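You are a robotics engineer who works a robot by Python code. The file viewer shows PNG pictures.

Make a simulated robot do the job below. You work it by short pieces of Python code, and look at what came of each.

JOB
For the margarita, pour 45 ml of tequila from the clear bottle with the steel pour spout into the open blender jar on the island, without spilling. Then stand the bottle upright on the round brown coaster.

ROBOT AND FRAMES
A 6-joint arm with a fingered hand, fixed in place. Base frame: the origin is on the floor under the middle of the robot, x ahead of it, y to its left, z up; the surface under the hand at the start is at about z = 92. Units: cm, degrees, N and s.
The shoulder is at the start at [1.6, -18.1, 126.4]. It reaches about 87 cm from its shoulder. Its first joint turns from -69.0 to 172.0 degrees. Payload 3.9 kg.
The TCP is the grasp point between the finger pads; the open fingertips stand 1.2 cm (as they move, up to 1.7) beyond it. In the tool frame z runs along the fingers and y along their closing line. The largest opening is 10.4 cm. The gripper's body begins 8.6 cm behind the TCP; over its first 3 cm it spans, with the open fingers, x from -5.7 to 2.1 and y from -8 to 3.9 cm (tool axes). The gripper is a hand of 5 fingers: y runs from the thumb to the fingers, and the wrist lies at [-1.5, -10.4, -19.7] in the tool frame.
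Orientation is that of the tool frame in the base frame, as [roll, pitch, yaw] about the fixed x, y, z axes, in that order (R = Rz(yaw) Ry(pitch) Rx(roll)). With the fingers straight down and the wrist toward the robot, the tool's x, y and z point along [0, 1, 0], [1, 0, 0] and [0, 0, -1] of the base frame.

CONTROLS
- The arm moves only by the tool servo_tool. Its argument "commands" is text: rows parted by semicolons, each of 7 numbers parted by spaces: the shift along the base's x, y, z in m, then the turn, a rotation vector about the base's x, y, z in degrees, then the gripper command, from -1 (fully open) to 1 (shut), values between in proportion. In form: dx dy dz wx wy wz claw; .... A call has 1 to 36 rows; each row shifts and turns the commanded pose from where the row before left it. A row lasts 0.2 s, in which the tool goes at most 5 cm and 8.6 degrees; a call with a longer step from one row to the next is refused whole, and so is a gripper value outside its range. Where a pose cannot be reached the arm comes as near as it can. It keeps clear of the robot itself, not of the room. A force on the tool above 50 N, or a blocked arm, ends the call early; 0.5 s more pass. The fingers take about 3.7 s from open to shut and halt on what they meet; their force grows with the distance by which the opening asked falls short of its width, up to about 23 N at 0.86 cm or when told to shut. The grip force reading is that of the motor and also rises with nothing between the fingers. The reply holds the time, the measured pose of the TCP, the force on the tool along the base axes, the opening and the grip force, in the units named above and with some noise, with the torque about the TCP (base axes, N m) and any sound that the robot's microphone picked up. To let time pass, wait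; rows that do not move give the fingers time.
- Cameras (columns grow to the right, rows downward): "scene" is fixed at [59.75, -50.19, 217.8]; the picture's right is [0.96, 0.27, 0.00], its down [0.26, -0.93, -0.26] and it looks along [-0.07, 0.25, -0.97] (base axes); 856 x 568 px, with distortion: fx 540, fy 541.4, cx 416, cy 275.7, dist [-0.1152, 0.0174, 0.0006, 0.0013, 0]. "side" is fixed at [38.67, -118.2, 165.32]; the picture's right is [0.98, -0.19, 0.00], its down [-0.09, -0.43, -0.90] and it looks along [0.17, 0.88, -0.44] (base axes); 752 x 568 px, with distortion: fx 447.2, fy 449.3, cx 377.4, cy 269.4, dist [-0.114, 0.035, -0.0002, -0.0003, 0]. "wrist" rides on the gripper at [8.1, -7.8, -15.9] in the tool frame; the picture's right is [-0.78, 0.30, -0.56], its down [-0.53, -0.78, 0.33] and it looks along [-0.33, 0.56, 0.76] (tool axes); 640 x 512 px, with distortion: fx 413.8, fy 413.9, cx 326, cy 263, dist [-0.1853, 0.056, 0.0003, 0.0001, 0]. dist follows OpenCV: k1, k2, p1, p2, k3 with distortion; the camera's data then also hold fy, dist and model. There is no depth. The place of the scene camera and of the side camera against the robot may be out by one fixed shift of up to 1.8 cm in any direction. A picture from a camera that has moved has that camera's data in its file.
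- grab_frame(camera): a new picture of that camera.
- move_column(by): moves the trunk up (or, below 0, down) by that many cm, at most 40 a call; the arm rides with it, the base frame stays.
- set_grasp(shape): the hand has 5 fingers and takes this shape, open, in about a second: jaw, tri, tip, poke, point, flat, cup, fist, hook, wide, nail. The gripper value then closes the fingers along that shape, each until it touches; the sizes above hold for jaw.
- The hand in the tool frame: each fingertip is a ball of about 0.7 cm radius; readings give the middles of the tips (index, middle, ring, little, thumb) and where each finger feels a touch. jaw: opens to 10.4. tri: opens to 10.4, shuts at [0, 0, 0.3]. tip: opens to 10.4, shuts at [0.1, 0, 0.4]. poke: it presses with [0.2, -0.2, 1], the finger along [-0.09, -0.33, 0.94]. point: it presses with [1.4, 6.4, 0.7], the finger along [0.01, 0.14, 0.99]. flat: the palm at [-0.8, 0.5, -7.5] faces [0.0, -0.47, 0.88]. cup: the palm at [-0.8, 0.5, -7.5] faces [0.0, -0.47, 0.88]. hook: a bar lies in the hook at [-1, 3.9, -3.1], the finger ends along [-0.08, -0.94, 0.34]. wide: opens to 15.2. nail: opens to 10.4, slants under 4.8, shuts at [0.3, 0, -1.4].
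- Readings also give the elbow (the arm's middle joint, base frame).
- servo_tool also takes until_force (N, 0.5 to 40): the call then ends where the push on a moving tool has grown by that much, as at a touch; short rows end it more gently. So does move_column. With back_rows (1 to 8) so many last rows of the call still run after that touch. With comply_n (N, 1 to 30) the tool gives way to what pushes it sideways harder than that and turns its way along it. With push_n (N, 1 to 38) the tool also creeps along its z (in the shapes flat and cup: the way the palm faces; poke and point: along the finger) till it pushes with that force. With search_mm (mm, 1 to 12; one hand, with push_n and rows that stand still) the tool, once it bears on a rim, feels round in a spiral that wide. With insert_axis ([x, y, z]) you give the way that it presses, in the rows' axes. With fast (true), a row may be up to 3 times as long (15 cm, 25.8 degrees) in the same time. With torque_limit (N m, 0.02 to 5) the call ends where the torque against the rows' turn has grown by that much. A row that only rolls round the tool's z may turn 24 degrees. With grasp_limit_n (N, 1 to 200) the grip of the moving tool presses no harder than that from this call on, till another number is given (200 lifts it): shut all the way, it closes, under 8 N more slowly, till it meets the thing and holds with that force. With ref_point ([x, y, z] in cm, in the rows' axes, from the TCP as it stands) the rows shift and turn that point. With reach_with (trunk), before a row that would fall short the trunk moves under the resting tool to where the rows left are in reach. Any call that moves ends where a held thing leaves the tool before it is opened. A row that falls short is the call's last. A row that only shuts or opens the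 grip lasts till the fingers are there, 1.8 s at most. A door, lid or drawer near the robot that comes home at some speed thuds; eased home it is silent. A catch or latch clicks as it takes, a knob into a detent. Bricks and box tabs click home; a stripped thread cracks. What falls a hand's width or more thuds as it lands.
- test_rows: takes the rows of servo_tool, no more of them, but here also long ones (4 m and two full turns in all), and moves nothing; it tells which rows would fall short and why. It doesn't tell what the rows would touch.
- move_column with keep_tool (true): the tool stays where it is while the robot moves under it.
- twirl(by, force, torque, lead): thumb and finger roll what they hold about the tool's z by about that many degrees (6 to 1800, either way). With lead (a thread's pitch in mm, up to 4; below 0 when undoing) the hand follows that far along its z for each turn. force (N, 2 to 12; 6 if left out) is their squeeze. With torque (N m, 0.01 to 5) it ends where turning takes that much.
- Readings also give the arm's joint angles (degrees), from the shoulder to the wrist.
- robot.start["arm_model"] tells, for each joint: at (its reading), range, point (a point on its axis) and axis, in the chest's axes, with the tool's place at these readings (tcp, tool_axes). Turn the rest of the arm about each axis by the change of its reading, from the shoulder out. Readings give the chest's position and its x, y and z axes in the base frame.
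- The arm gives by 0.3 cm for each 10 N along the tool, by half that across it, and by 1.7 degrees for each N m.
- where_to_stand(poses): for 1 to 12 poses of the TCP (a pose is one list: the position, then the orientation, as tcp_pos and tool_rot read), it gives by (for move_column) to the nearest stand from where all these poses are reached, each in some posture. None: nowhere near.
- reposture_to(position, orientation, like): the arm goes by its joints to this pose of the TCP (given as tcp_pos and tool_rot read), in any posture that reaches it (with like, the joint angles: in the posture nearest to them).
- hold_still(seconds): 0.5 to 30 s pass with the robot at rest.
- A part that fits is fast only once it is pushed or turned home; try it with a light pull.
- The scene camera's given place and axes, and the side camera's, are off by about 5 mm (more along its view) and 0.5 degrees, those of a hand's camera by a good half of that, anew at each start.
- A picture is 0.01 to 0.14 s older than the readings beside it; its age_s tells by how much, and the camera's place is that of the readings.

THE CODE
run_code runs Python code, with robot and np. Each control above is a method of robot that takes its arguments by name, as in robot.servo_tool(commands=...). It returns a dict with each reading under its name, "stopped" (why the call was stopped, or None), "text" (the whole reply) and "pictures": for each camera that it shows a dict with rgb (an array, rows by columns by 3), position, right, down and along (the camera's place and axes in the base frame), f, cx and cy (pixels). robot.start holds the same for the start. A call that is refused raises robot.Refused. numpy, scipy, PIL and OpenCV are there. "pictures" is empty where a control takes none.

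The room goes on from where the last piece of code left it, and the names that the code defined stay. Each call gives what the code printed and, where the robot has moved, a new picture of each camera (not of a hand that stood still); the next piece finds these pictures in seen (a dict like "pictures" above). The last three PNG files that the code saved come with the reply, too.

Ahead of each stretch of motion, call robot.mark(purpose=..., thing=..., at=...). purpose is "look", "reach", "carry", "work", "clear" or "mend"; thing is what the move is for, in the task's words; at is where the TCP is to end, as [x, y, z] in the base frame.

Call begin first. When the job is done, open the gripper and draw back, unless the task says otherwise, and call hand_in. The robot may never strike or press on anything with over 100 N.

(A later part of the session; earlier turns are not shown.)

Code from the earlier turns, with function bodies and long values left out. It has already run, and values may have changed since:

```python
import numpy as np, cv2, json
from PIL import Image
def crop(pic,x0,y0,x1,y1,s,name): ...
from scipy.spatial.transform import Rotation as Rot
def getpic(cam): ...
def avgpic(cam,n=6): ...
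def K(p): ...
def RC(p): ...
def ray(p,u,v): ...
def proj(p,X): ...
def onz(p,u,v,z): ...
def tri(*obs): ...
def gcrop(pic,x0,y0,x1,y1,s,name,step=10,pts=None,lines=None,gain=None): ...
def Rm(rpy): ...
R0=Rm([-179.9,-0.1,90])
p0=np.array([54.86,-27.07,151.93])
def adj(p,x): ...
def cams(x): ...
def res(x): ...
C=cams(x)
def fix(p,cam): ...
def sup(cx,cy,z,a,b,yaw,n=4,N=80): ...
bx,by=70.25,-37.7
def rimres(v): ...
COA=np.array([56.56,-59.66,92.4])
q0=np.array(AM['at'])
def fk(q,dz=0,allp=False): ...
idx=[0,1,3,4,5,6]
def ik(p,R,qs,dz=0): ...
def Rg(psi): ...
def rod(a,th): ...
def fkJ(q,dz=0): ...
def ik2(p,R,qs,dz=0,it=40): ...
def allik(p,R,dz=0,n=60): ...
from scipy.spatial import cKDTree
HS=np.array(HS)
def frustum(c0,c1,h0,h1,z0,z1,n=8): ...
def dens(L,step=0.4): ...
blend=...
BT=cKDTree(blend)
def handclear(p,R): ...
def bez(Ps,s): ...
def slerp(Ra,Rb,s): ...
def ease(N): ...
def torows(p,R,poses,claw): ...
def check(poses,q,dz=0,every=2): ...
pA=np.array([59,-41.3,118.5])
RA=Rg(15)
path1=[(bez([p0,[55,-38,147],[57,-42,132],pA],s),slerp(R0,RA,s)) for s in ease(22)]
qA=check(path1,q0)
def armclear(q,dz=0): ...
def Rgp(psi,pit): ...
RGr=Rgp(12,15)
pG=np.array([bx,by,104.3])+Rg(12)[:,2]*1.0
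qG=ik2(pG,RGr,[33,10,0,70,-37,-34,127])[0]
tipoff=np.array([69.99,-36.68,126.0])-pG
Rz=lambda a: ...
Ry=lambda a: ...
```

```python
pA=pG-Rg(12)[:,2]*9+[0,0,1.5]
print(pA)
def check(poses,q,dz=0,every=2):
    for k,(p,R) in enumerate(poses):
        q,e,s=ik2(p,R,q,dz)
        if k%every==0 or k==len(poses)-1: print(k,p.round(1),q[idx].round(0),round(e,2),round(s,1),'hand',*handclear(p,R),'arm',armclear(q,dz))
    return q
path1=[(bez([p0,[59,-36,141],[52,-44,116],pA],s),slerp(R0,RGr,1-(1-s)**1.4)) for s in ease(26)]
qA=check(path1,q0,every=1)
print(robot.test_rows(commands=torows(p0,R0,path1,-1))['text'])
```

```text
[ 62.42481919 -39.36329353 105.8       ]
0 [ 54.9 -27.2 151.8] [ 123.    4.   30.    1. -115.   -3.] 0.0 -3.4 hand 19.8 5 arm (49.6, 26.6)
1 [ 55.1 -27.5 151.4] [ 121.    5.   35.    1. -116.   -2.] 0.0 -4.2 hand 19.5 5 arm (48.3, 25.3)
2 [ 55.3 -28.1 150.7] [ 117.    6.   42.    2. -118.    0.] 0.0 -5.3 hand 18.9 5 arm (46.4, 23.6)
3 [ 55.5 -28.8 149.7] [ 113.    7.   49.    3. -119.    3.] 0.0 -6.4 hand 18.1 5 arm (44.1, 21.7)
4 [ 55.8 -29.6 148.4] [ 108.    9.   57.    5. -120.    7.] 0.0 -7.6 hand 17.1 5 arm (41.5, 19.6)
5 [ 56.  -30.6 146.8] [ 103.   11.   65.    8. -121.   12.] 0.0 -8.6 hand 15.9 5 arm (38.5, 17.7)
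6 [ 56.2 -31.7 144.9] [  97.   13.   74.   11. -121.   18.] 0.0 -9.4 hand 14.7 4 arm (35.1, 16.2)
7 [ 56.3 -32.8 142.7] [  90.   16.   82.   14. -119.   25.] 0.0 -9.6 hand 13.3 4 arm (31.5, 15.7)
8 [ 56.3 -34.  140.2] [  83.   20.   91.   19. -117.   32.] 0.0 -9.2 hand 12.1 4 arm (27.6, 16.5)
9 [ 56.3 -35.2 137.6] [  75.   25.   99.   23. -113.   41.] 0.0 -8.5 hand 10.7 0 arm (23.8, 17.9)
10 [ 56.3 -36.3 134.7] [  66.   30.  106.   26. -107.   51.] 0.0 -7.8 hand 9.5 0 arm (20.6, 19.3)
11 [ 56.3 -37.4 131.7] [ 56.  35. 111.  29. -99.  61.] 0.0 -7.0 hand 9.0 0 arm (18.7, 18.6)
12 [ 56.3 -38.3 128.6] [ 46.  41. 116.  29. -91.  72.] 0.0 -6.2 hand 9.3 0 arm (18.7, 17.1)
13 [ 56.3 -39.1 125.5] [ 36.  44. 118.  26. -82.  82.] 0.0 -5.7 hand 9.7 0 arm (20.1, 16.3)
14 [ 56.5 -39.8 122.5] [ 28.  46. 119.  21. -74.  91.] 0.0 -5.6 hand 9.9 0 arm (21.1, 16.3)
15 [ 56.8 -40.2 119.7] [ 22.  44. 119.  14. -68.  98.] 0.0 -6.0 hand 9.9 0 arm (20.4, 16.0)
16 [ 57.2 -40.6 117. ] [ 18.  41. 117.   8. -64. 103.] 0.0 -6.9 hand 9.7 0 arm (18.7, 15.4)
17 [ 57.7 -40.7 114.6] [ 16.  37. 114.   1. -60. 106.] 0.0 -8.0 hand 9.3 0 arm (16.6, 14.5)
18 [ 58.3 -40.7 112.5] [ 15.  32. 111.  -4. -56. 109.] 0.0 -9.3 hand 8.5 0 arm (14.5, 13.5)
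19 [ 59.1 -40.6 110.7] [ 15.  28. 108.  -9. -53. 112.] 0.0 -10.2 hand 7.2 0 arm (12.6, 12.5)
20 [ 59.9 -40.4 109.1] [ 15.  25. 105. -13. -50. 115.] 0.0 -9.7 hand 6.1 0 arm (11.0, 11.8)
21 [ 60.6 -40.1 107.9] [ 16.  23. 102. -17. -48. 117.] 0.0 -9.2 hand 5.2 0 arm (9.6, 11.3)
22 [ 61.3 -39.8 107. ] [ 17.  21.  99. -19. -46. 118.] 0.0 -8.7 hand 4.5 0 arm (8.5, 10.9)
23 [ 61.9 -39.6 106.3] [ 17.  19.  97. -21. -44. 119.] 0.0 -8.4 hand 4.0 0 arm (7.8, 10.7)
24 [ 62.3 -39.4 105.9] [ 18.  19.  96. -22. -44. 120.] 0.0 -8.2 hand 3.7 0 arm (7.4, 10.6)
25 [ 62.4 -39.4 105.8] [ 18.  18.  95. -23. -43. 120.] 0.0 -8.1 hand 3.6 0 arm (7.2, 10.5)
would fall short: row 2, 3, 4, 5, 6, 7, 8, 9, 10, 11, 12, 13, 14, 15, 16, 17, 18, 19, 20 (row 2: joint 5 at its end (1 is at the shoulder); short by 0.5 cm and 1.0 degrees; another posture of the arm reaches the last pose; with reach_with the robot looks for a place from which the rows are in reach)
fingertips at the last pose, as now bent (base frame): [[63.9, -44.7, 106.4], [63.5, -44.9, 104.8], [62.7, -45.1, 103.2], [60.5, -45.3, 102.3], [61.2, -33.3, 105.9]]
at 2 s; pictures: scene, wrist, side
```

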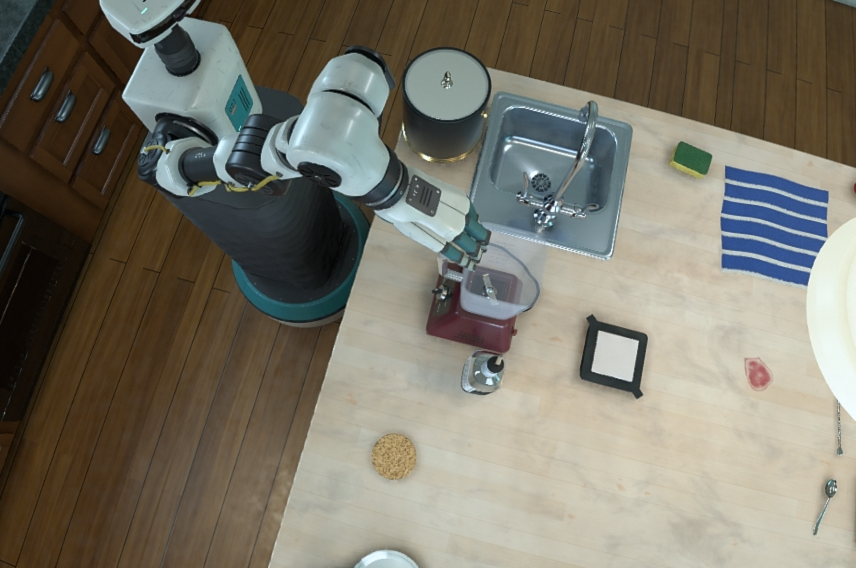

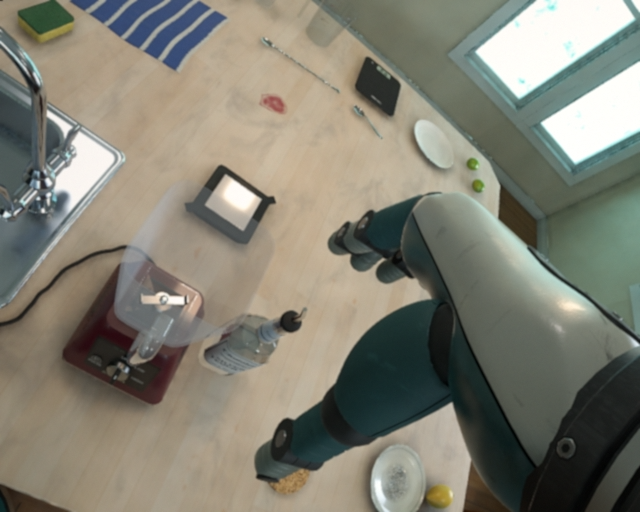

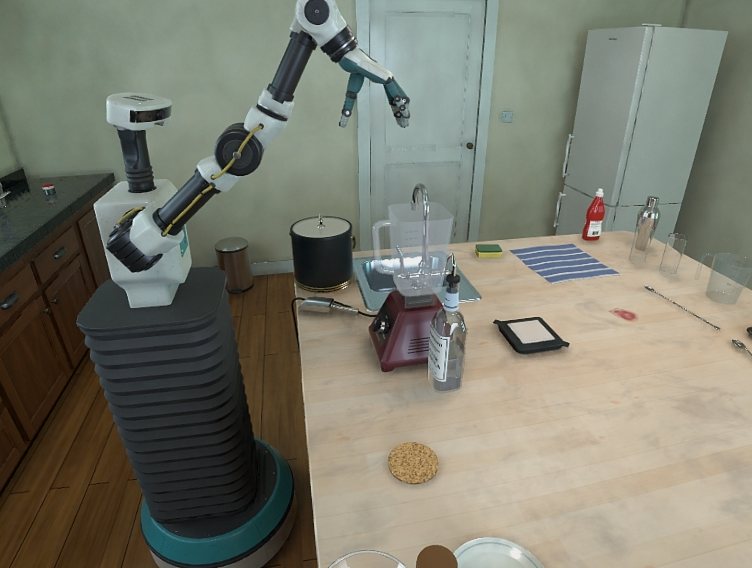

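```python
qs=ik2(p0,R0,q0)[0]
qm=(qs+qA)/2+np.array([-8,32,0,38,8,0,8])
path1=[fkJ(bez([qs,qm,qA],s))[:2] for s in ease(24)]
_=check(path1,q0,every=1)
print(robot.test_rows(commands=torows(p0,R0,path1,-1))['text'])
print(torows(p0,R0,path1,-1))
```

```text
0 [ 55.1 -27.5 151.7] [ 124.    4.   29.    0. -114.   -3.] 0.0 -3.2 hand 19.8 5 arm (49.8, 26.7)
1 [ 56.  -28.6 151.2] [ 122.    6.   31.    0. -113.   -1.] 0.0 -3.5 hand 19.4 5 arm (48.9, 25.8)
2 [ 57.1 -30.4 150.3] [ 119.    7.   34.    0. -111.    2.] 0.0 -4.0 hand 18.8 4 arm (47.3, 24.3)
3 [ 58.5 -32.8 149.1] [ 115.   10.   39.   -0. -109.    6.] 0.0 -4.7 hand 18.4 4 arm (45.3, 22.4)
4 [ 59.9 -35.6 147.6] [ 111.   12.   43.   -1. -106.   12.] 0.0 -5.5 hand 17.2 0 arm (42.8, 20.4)
5 [ 61.1 -38.8 145.8] [ 106.   15.   49.   -1. -103.   18.] 0.0 -6.4 hand 15.8 0 arm (39.9, 18.6)
6 [ 62.1 -41.9 144. ] [ 100.   17.   55.   -2. -100.   24.] 0.0 -7.3 hand 15.0 0 arm (36.7, 17.2)
7 [ 62.7 -44.9 142.1] [ 94.  20.  60.  -3. -96.  31.] 0.0 -8.1 hand 14.8 0 arm (33.3, 16.4)
8 [ 63.1 -47.5 140.2] [ 87.  22.  66.  -3. -92.  39.] 0.0 -9.0 hand 15.2 0 arm (29.9, 16.0)
9 [ 63.3 -49.4 138.4] [ 80.  24.  71.  -5. -88.  47.] 0.0 -9.7 hand 15.7 0 arm (26.6, 15.6)
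10 [ 63.5 -50.6 136.5] [ 74.  26.  76.  -6. -83.  54.] 0.0 -10.4 hand 16.0 0 arm (23.4, 15.1)
11 [ 63.7 -51.1 134.5] [ 67.  27.  81.  -7. -79.  62.] 0.0 -10.8 hand 16.0 0 arm (20.5, 13.2)
12 [ 63.9 -50.9 132.4] [ 60.  28.  85.  -9. -74.  70.] 0.0 -11.1 hand 15.7 0 arm (18.1, 10.8)
13 [ 64.1 -50.2 130. ] [ 54.  28.  88. -10. -70.  77.] 0.0 -11.3 hand 14.3 19 arm (16.2, 8.6)
14 [ 64.3 -49.1 127.2] [ 48.  28.  91. -12. -66.  84.] 0.0 -11.4 hand 12.3 19 arm (14.9, 7.5)
15 [ 64.4 -47.7 124.2] [ 42.  27.  93. -14. -62.  91.] 0.0 -11.1 hand 10.8 19 arm (13.9, 7.0)
16 [ 64.4 -46.3 121.1] [ 37.  26.  94. -15. -58.  97.] 0.0 -10.6 hand 10.0 19 arm (13.1, 6.8)
17 [ 64.3 -44.8 117.9] [ 32.  25.  95. -17. -54. 103.] 0.0 -10.1 hand 9.8 19 arm (12.2, 6.7)
18 [ 64.  -43.3 114.7] [ 28.  23.  95. -19. -51. 108.] 0.0 -9.5 hand 8.8 0 arm (11.2, 6.8)
19 [ 63.6 -42.  111.9] [ 25.  22.  96. -20. -49. 112.] 0.0 -9.1 hand 7.5 0 arm (10.1, 7.3)
20 [ 63.2 -40.9 109.4] [ 22.  20.  96. -21. -46. 115.] 0.0 -8.7 hand 5.7 0 arm (9.0, 8.3)
21 [ 62.8 -40.1 107.5] [ 20.  19.  96. -22. -45. 118.] 0.0 -8.4 hand 4.6 0 arm (8.1, 9.4)
22 [ 62.5 -39.6 106.2] [ 18.  19.  95. -23. -44. 120.] 0.0 -8.2 hand 3.9 0 arm (7.5, 10.2)
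23 [ 62.4 -39.4 105.8] [ 18.  18.  95. -23. -43. 120.] 0.0 -8.1 hand 3.6 0 arm (7.2, 10.5)
every row is in reach
fingertips at the last pose, as now bent (base frame): [[63.9, -44.7, 106.5], [63.6, -44.9, 104.8], [62.8, -45.0, 103.2], [60.5, -45.3, 102.3], [61.2, -33.3, 105.9]]
0.00290 -0.00392 -0.00186 0.557 -0.458 -0.974 -1.000; 0.00802 -0.01134 -0.00547 1.560 -1.310 -2.804 -1.000; 0.01175 -0.01807 -0.00895 2.341 -2.062 -4.438 -1.000; 0.01372 -0.02389 -0.01224 2.848 -2.718 -5.829 -1.000; 0.01383 -0.02843 -0.01514 3.057 -3.300 -6.908 -1.000; 0.01228 -0.03119 -0.01735 2.975 -3.828 -7.600 -1.000; 0.00961 -0.03174 -0.01864 2.650 -4.311 -7.846 -1.000; 0.00656 -0.02983 -0.01900 2.164 -4.737 -7.618 -1.000; 0.00391 -0.02557 -0.01874 1.625 -5.072 -6.939 -1.000; 0.00218 -0.01945 -0.01838 1.153 -5.274 -5.886 -1.000; 0.00151 -0.01226 -0.01852 0.849 -5.304 -4.585 -1.000; 0.00164 -0.00490 -0.01957 0.774 -5.143 -3.191 -1.000; 0.00208 0.00179 -0.02159 0.936 -4.799 -1.860 -1.000; 0.00234 0.00725 -0.02433 1.291 -4.301 -0.718 -1.000; 0.00210 0.01121 -0.02728 1.758 -3.694 0.157 -1.000; 0.00129 0.01368 -0.02989 2.242 -3.032 0.737 -1.000; 0.00001 0.01484 -0.03164 2.652 -2.366 1.044 -1.000; -0.00146 0.01495 -0.03218 2.919 -1.741 1.130 -1.000; -0.00285 0.01424 -0.03125 3.000 -1.192 1.060 -1.000; -0.00385 0.01289 -0.02876 2.873 -0.743 0.898 -1.000; -0.00424 0.01096 -0.02471 2.538 -0.409 0.695 -1.000; -0.00388 0.00848 -0.01918 2.007 -0.187 0.486 -1.000; -0.00277 0.00545 -0.01231 1.305 -0.065 0.287 -1.000; -0.00102 0.00191 -0.00432 0.460 -0.013 0.096 -1.000
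at 2 s; pictures: scene, wrist, side
```

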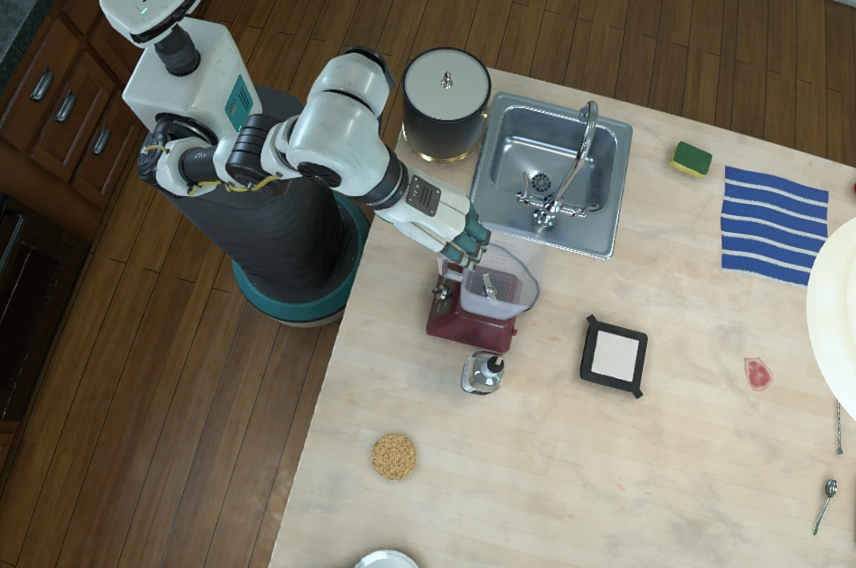

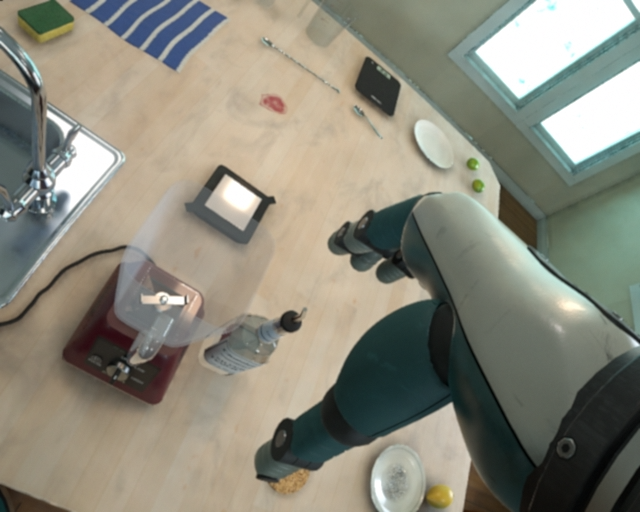

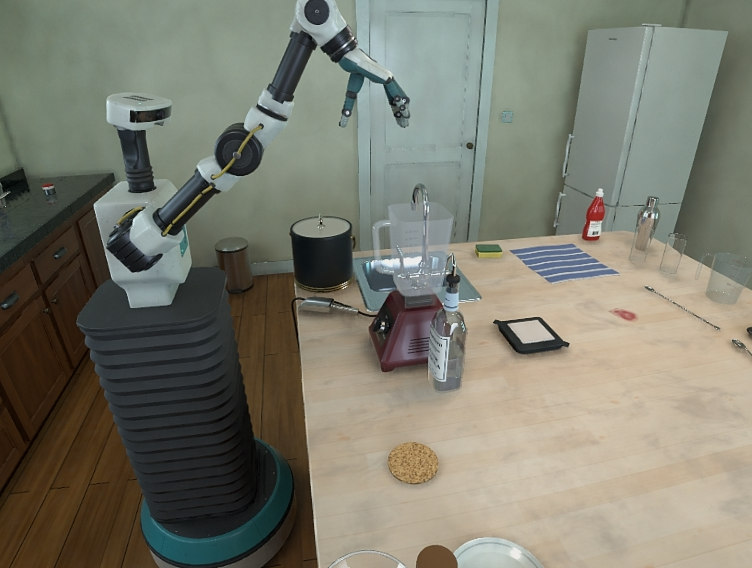

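```python
from scipy.optimize import minimize
def botpts():
    L=[sup(0,0,z,3.55,3.95,5,3.2,50) for z in np.arange(0,16.1,1)]
    for z,k in [(17,.95),(18,.88),(19,.77),(20,.6),(21,.42)]: L.append(sup(0,0,z,3.55*k,3.95*k,5,2.6,40))
    L+=[sup(0,0,z,1.55,1.55,0,2,16) for z in np.arange(22,29.1,1)]
    L+=[sup(0,max(0,z-31.5)*.4,z,.4,.4,0,2,6) for z in np.arange(29.5,34.1,.5)]
    return np.vstack(L)
BP=botpts();BotT=cKDTree(BP+[bx,by,92])
def botclear(p,R):
    c=HS[:,:3]@R.T+p;return (BotT.query(c)[0]-HS[:,3]).min()
pA=pG-Rg(12)[:,2]*10+[0,0,1.8];qA=ik2(pA,RGr,qA)[0]
def mk(v,ss):
    a=qs+(qA-qs)/3;b=qs+(qA-qs)*2/3;a=a.copy();b=b.copy();a[idx]+=v[:6];b[idx]+=v[6:]
    Q=[bez([qs,a,b,qA],s) for s in ss];return Q,[fkJ(q)[:2] for q in Q]
def cost(v):
    ss=np.linspace(0,1,15);Q,Ps=mk(v,ss);c=0
    for (a,Ra),(b,Rb_) in zip(Ps[:-1],Ps[1:]): c+=np.sum((a-b)**2)+(Rot.from_matrix(Rb_@Ra.T).magnitude()*18)**2
    for s,q,(p,R) in zip(ss[1:],Q[1:],Ps[1:]):
        c+=3*max(0,-q[5]-(114.3-15*s))**2
        cc=HS[:,:3]@R.T+p
        c+=3*max(0,min(7,3.5+25*(1-s))-(BT.query(cc)[0]-HS[:,3]).min())**2+3*max(0,min(6,3.5+25*(1-s))-botclear(p,R))**2
    return c+0.001*np.sum(v**2)
o=minimize(cost,np.array([-5,15,25,5,0,5]*2,float),method='L-BFGS-B',options=dict(maxiter=60,eps=1e-3))
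Q,path1=mk(o.x,ease(25));_=check(path1,q0)
rows1=torows(p0,R0,path1,-1)
def maxstep(rows):
    a=np.array([r.split() for r in rows.split(';')],float);return np.linalg.norm(a[:,:3],axis=1).max()*100,np.linalg.norm(a[:,3:6],axis=1).max()
print(maxstep(rows1),min(botclear(*x) for x in path1))
print(robot.test_rows(commands=rows1)['text'])
```

```text
0 [ 55.1 -27.2 151.8] [ 124.    4.   29.    1. -114.   -4.] 0.0 -3.2 hand 19.8 5 arm (49.8, 26.8)
2 [ 56.4 -28.1 150.9] [ 119.    5.   36.    1. -114.   -1.] 0.0 -4.4 hand 19.2 5 arm (47.4, 24.4)
4 [ 58.3 -30.  148.6] [ 111.    8.   49.    3. -113.    3.] 0.0 -6.3 hand 17.5 4 arm (42.8, 20.3)
6 [ 60.  -32.5 144.7] [  99.   11.   63.    6. -111.   10.] 0.0 -8.5 hand 13.8 0 arm (36.5, 16.1)
8 [ 60.8 -35.1 139.5] [  86.   16.   78.    8. -108.   19.] 0.0 -10.1 hand 9.2 0 arm (29.0, 14.2)
10 [ 60.8 -37.  133.6] [  72.   20.   92.   10. -103.   31.] 0.0 -10.2 hand 6.7 0 arm (21.7, 14.0)
12 [ 60.6 -38.1 127.9] [ 58.  24. 101.  10. -96.  46.] 0.0 -9.5 hand 7.0 0 arm (16.3, 11.9)
14 [ 60.6 -38.8 122.6] [ 45.  26. 107.   7. -87.  62.] 0.0 -9.2 hand 6.9 0 arm (14.1, 9.2)
16 [ 60.8 -39.5 117.9] [ 34.  26. 108.   2. -76.  79.] 0.0 -9.5 hand 6.8 0 arm (13.9, 9.2)
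18 [ 61.1 -40.2 113.7] [ 26.  25. 106.  -5. -65.  94.] 0.0 -10.5 hand 6.9 0 arm (13.2, 9.2)
20 [ 61.3 -40.4 110. ] [ 20.  23. 103. -13. -55. 108.] 0.0 -10.3 hand 5.8 0 arm (11.1, 9.3)
22 [ 61.4 -39.9 107.2] [ 17.  21.  99. -19. -47. 117.] 0.0 -8.9 hand 4.6 0 arm (8.8, 10.5)
24 [ 61.4 -39.6 106.1] [ 16.  20.  98. -22. -44. 120.] 0.0 -8.3 hand 4.0 0 arm (7.7, 11.3)
(np.float64(3.086039857163222), np.float64(6.411466368936205)) 5.336061653987123
every row is in reach
fingertips at the last pose, as now bent (base frame): [[62.9, -44.9, 106.8], [62.6, -45.1, 105.1], [61.8, -45.3, 103.6], [59.6, -45.5, 102.6], [60.2, -33.5, 106.2]]
at 2 s; pictures: scene, wrist, side
```

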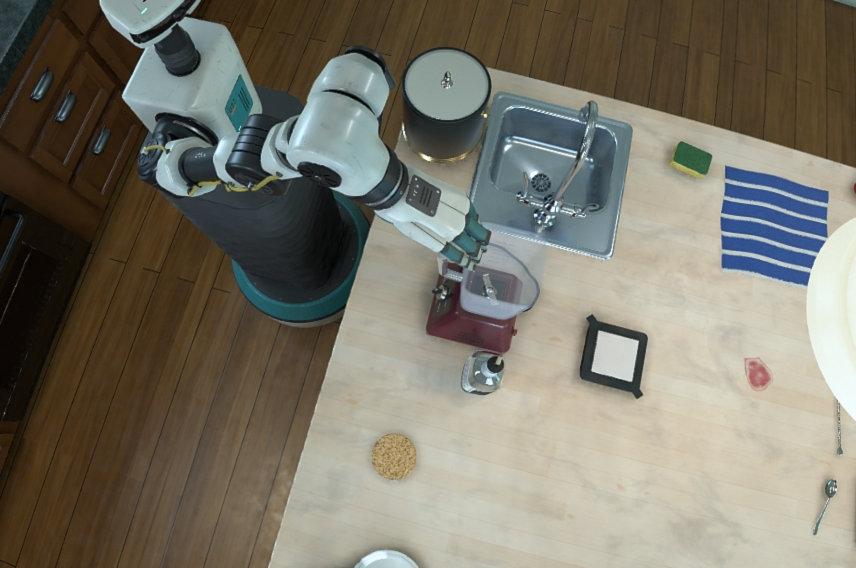

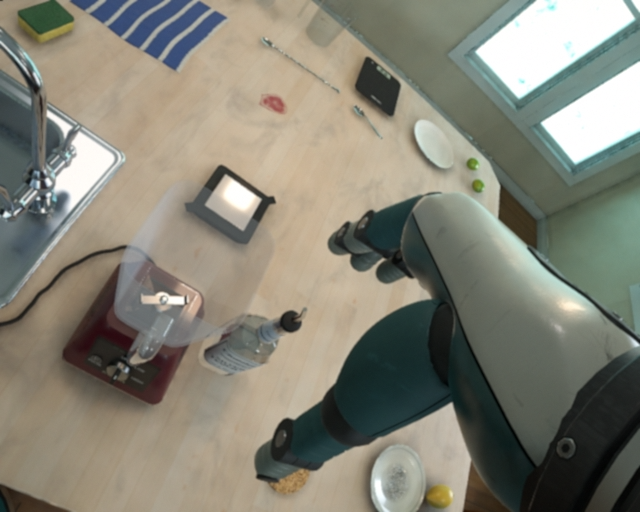

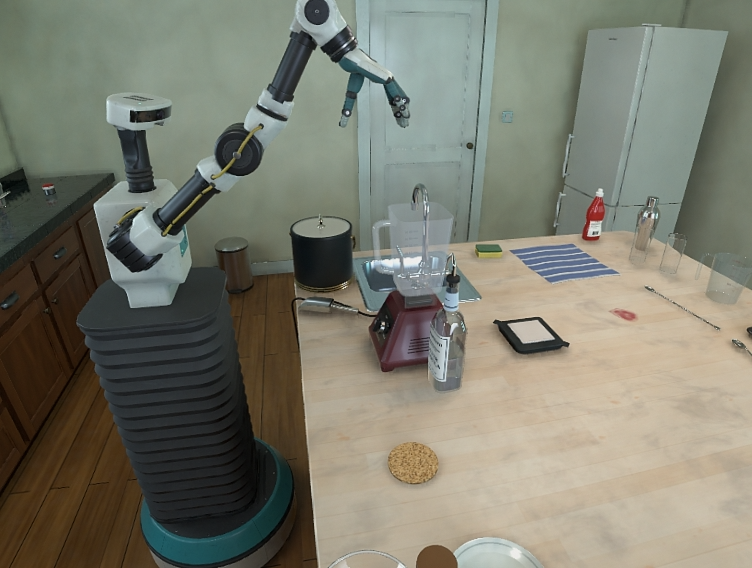

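```python
robot.mark(purpose='reach',thing='clear tequila bottle with the steel pour spout',at=[float(x) for x in pG.round(1)])
r=robot.servo_tool(commands=rows1);print(r['text'])
def pose(r): return np.array(r['tcp_pos'],float),Rm(r['tool_rot'])
print(pA,Rot.from_matrix(RGr).as_euler('xyz',degrees=True))
A1={c:fix(avgpic(c,6),c) for c in ['scene','side','wrist']}
p,R=pose(r);tp=np.array(r['fingertips'])@R.T+p
L=[sup(bx,by,z,3.5,3.9,5,3.2) for z in (92.2,101.5,107.5)]+[sup(bx,by,113.5,1.55,1.55,0,2)]
gcrop(A1['wrist'],0,0,640,512,2,'a.png',lines=L,step=40,pts=tp)
gcrop(A1['side'],340,240,490,400,6,'b.png',lines=L,pts=tp)
gcrop(A1['scene'],380,310,530,430,7,'c.png',lines=L,pts=tp)
```

```text
time: 8.1
tcp_pos: [61.31, -39.43, 106.32]
tool_rot: [-179.9, -74.8, 12.0]
ft_force: [-0.5, 0.2, -1.0]
moment: [0.02, -0.01, -0.01]
opening: 10.39
grip_force: 0.0
shape: jaw
fingertips: [[0.61, 5.84, 0.27], [-1.1, 5.89, 0.33], [-2.77, 6.0, 0.09], [-4.29, 5.7, -1.86], [0.03, -5.93, 0.22]]
joint angles: [16.3, 18.8, 0.0, 99.1, -22.1, -45.6, 119.3]
elbow: [12.64, -28.9, 96.8]
joints allow a turn about the tool's z of: [80.0, -30.0]
trunk travel left (down, up): [-36.7, 9.0]
chest position: [-2.37, -0.28, 126.34]
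chest axes: [[0.9997, 0.0001, -0.0236], [0.0, 1.0, 0.0028], [0.0236, -0.0028, 0.9997]]
[ 61.44667159 -39.57120522 106.1       ] [180. -75.  12.]
at 8 s; pictures: scene, wrist, side, a.png, b.png, c.png
```

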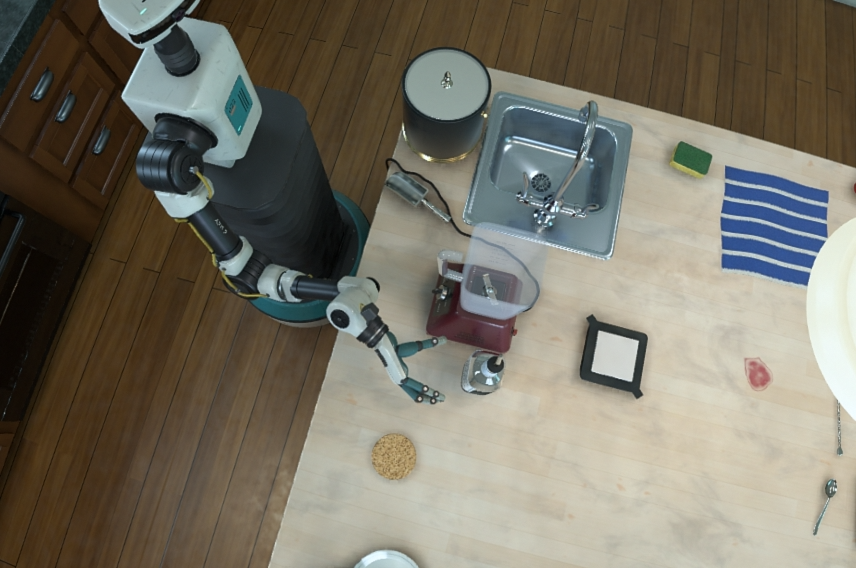

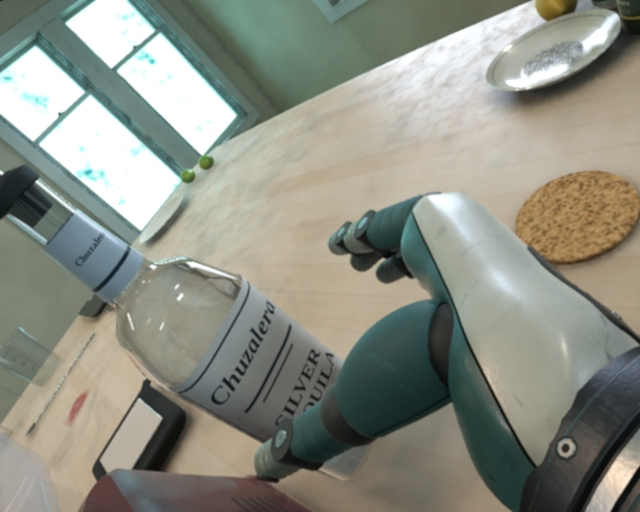

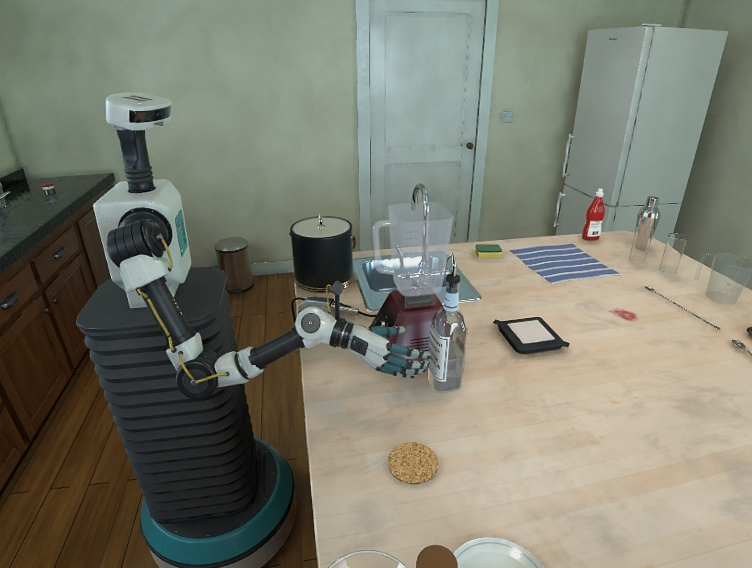

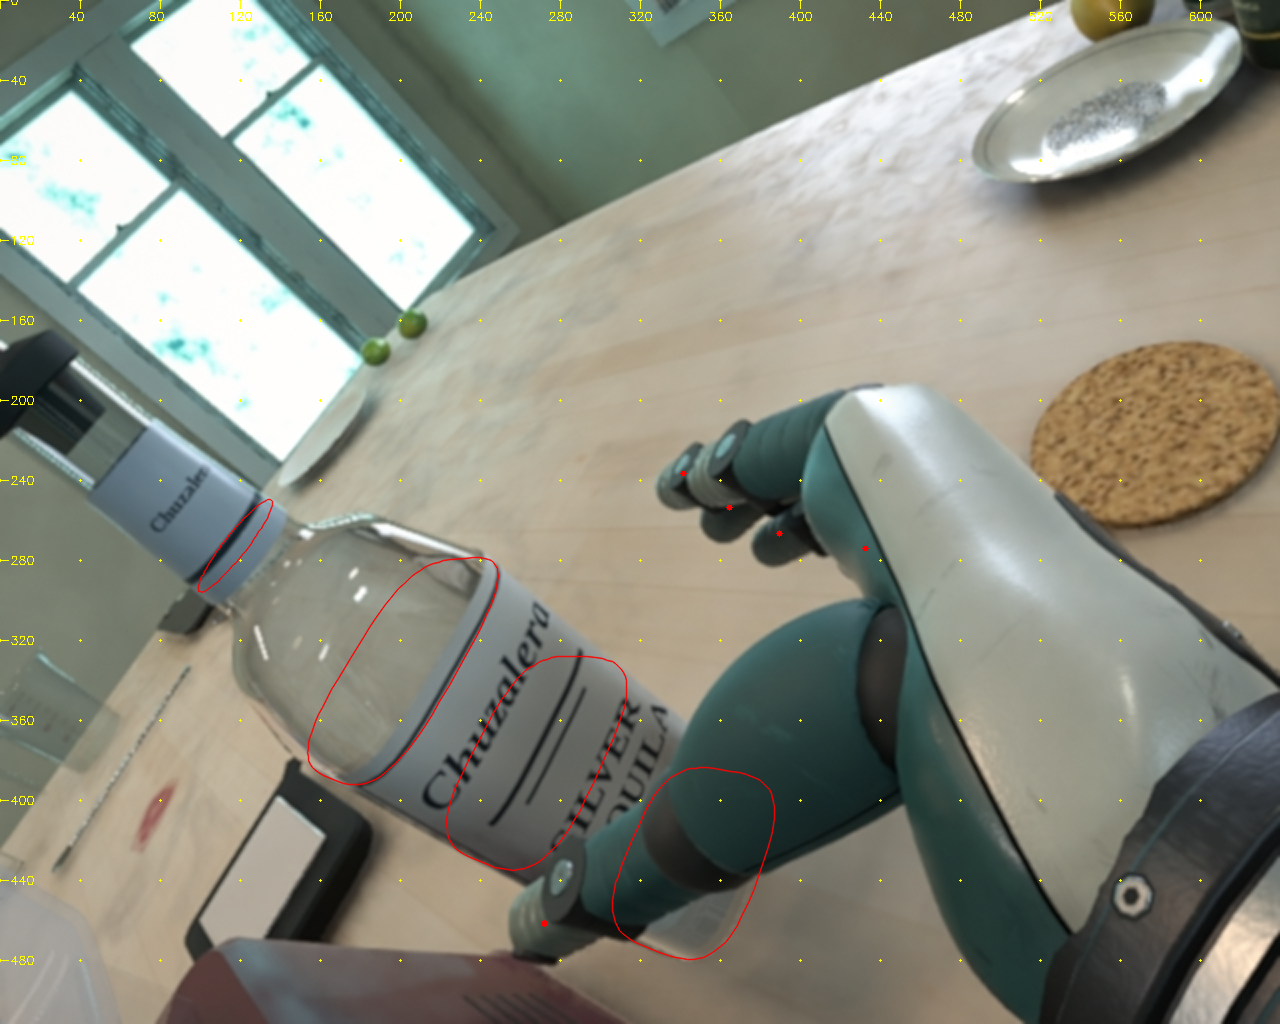

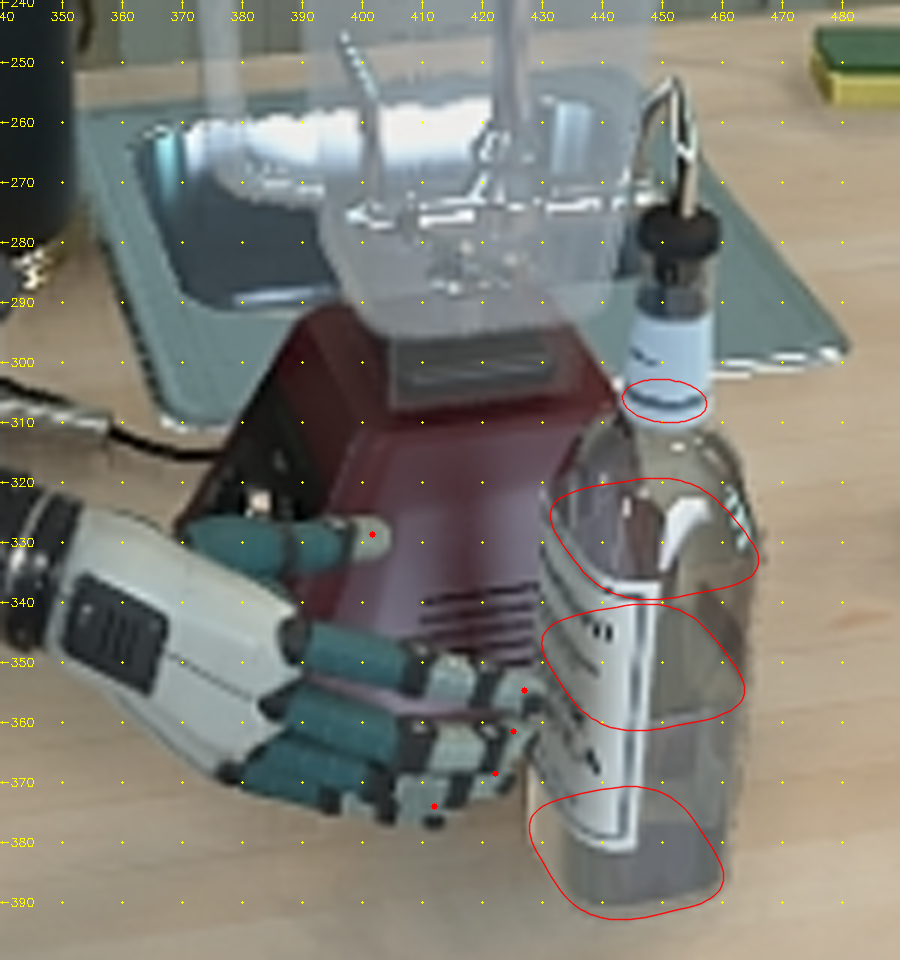

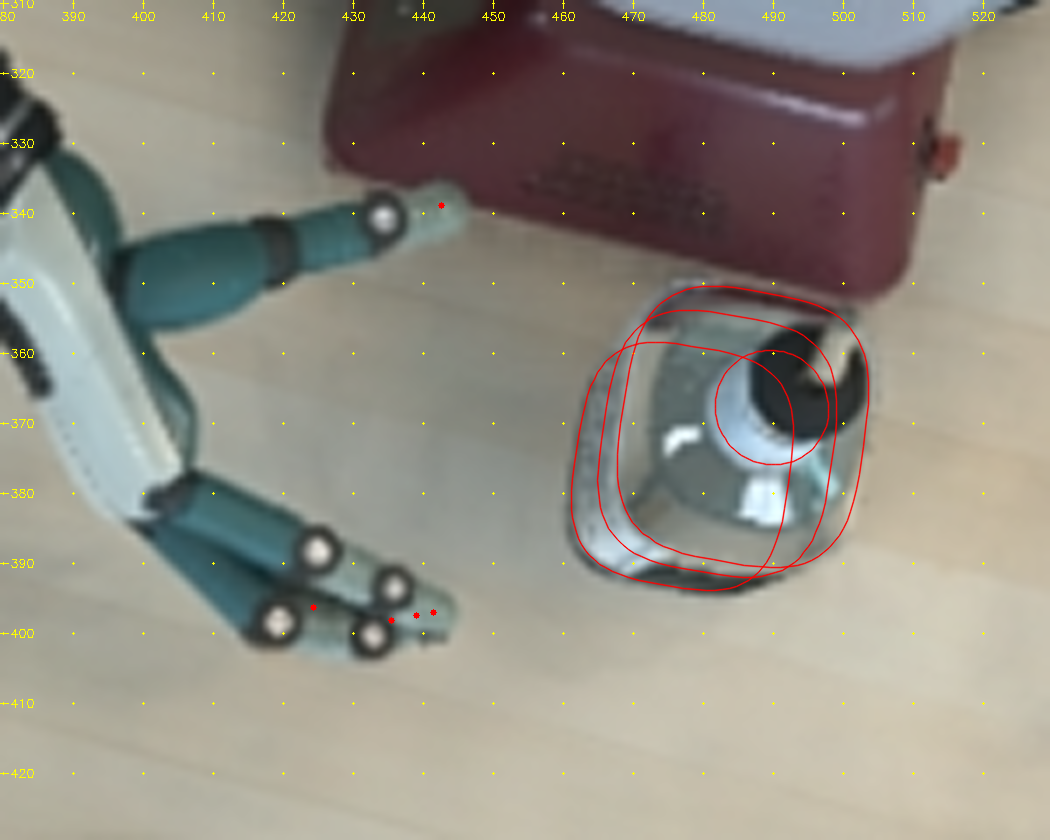

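```python
gcrop(A1['wrist'],100,240,290,430,6,'a.png')
def topview(pic,cx,cy,z,half=7,sc_=50):
    xs=np.arange(-half,half,1/sc_);X,Y=np.meshgrid(cx+xs,cy-xs)
    uv=proj(pic,np.c_[X.ravel(),Y.ravel(),0*X.ravel()+z]).reshape(*X.shape,2).astype(np.float32)
    im=cv2.remap(pic['rgb'],uv[...,0],uv[...,1],cv2.INTER_CUBIC).copy()
    T=lambda P:np.c_[(P[:,0]-cx+half)*sc_,(cy+half-P[:,1])*sc_].astype(np.int32)
    return im,T
ims=[]
for pic in (A1['wrist'],A1['scene'],A1['side'],C['wrist']):
    im,T=topview(pic,bx,by,108.2,6,45);cv2.polylines(im,[T(sup(bx,by,0,3.5,3.9,5,3.2))],False,(255,0,0),1);ims.append(im)
Image.fromarray(np.vstack([np.hstack(ims[:2]),np.hstack(ims[2:])])).save('b.png')
ims=[]
for pic in (A1['wrist'],A1['scene'],A1['side']):
    im,T=topview(pic,*COA,7,30);cv2.polylines(im,[T(sup(*COA,5,5,0,2))],False,(255,0,0),1);ims.append(im)
Image.fromarray(np.hstack(ims)).save('c.png')
```

```text
at 8 s; pictures: a.png, b.png, c.png
```

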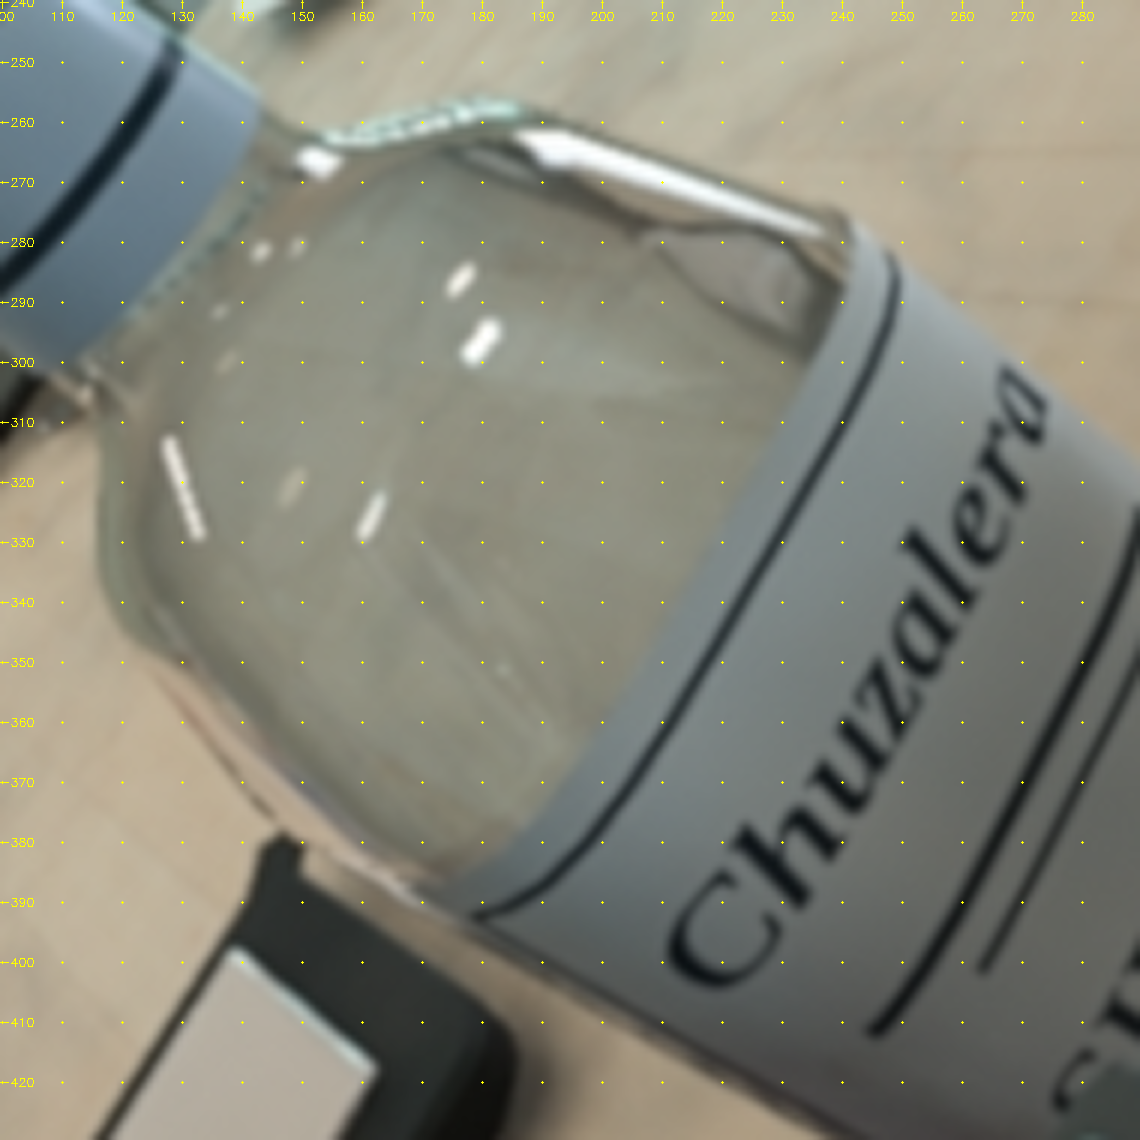

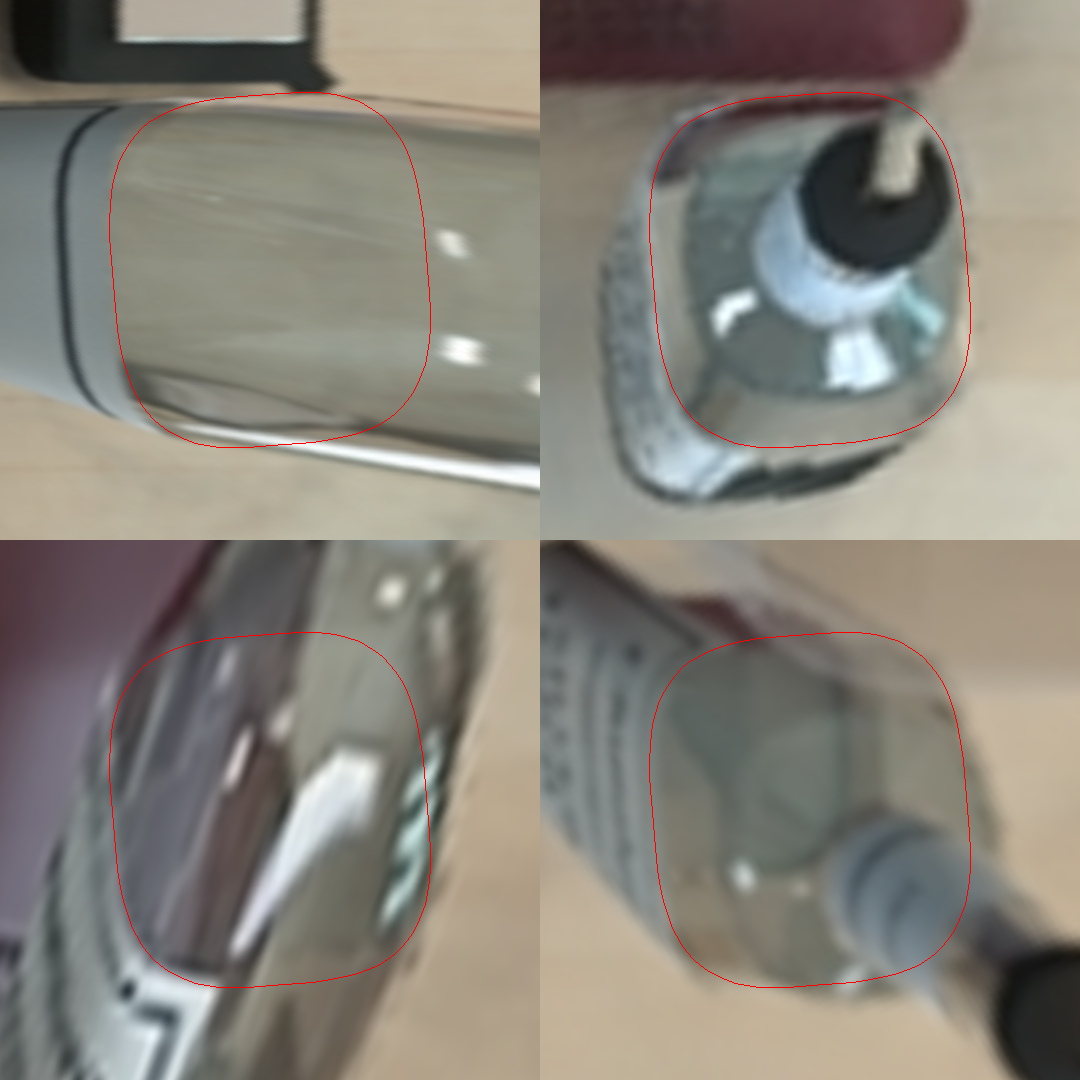

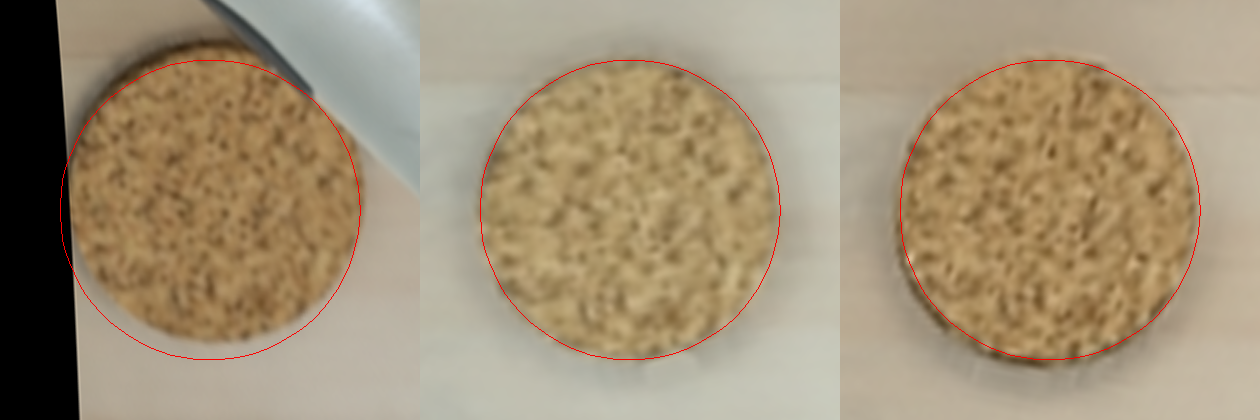

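```python
bx,by=70.35,-37.7
RGr=Rgp(8,15);pG=np.array([bx,by,104.4])+Rg(8)[:,2]*0.7
p,R=pose(r);q=np.array(r['joint angles'])
path2=[(bez([p,pG-Rg(8)[:,2]*6+[0,0.1,.3],pG],s),slerp(R,RGr,min(1,s*1.5))) for s in ease(10)]
_=check(path2,q);print([round(float(botclear(*x)),1) for x in path2])
rows=torows(p,R,path2,-1);t=robot.test_rows(commands=rows)['text'];print(t)
if t.startswith('every') and armclear(_)[1]>1.5:
    r=robot.servo_tool(commands=rows);print(r['text'])
    A2={c:fix(avgpic(c,3),c) for c in ['scene','side','wrist']}
    gcrop(A2['scene'],380,290,530,420,7,'c.png')
```

```text
0 [ 61.5 -39.4 106.2] [ 17.  19.  98. -22. -45. 120.] 0.0 -8.4 hand 3.9 0 arm (7.8, 11.0)
2 [ 63.  -39.  105.7] [ 19.  16.  94. -25. -44. 121.] 0.0 -8.0 hand 3.1 0 arm (6.9, 9.8)
4 [ 65.6 -38.4 105. ] [ 24.  13.  86. -31. -41. 123.] 0.0 -7.3 hand 2.5 0 arm (5.6, 7.9)
6 [ 68.6 -37.9 104.6] [ 29.  11.  77. -37. -38. 127.] 0.0 -6.5 hand 2.1 0 arm (4.9, 4.9)
8 [ 70.7 -37.6 104.4] [ 33.  10.  71. -40. -36. 129.] 0.0 -5.9 hand 1.8 0 arm (4.9, 2.9)
9 [ 71.  -37.6 104.4] [ 33.  10.  70. -40. -35. 130.] 0.0 -5.9 hand 1.8 0 arm (4.9, 2.6)
[5.1, 4.7, 3.9, 3.1, 2.3, 1.6, 1.0, 0.4, 0.2, 0.1]
every row is in reach
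fingertips at the last pose, as now bent (base frame): [[72.2, -43.2, 104.8], [71.9, -43.3, 103.2], [71.1, -43.5, 101.6], [68.9, -43.6, 100.7], [70.4, -31.6, 104.3]]
time: 10.6
tcp_pos: [71.03, -37.41, 104.37]
tool_rot: [-179.3, -74.8, 7.4]
ft_force: [1.2, -0.4, 1.0]
moment: [0.01, 0.01, -0.02]
opening: 10.39
grip_force: 0.0
shape: jaw
fingertips: [[0.61, 5.84, 0.27], [-1.1, 5.89, 0.33], [-2.77, 6.0, 0.09], [-4.29, 5.7, -1.86], [0.03, -5.93, 0.22]]
joint angles: [32.8, 9.4, 0.0, 70.9, -39.9, -36.2, 128.7]
elbow: [21.08, -23.64, 100.21]
joints allow a turn about the tool's z of: [90.0, -20.0]
trunk travel left (down, up): [-36.7, 9.0]
chest position: [-2.24, -0.29, 126.34]
chest axes: [[0.9997, 0.0001, -0.0243], [0.0, 1.0, 0.0026], [0.0243, -0.0026, 0.9997]]
at 11 s; pictures: scene, wrist, side, c.png
```

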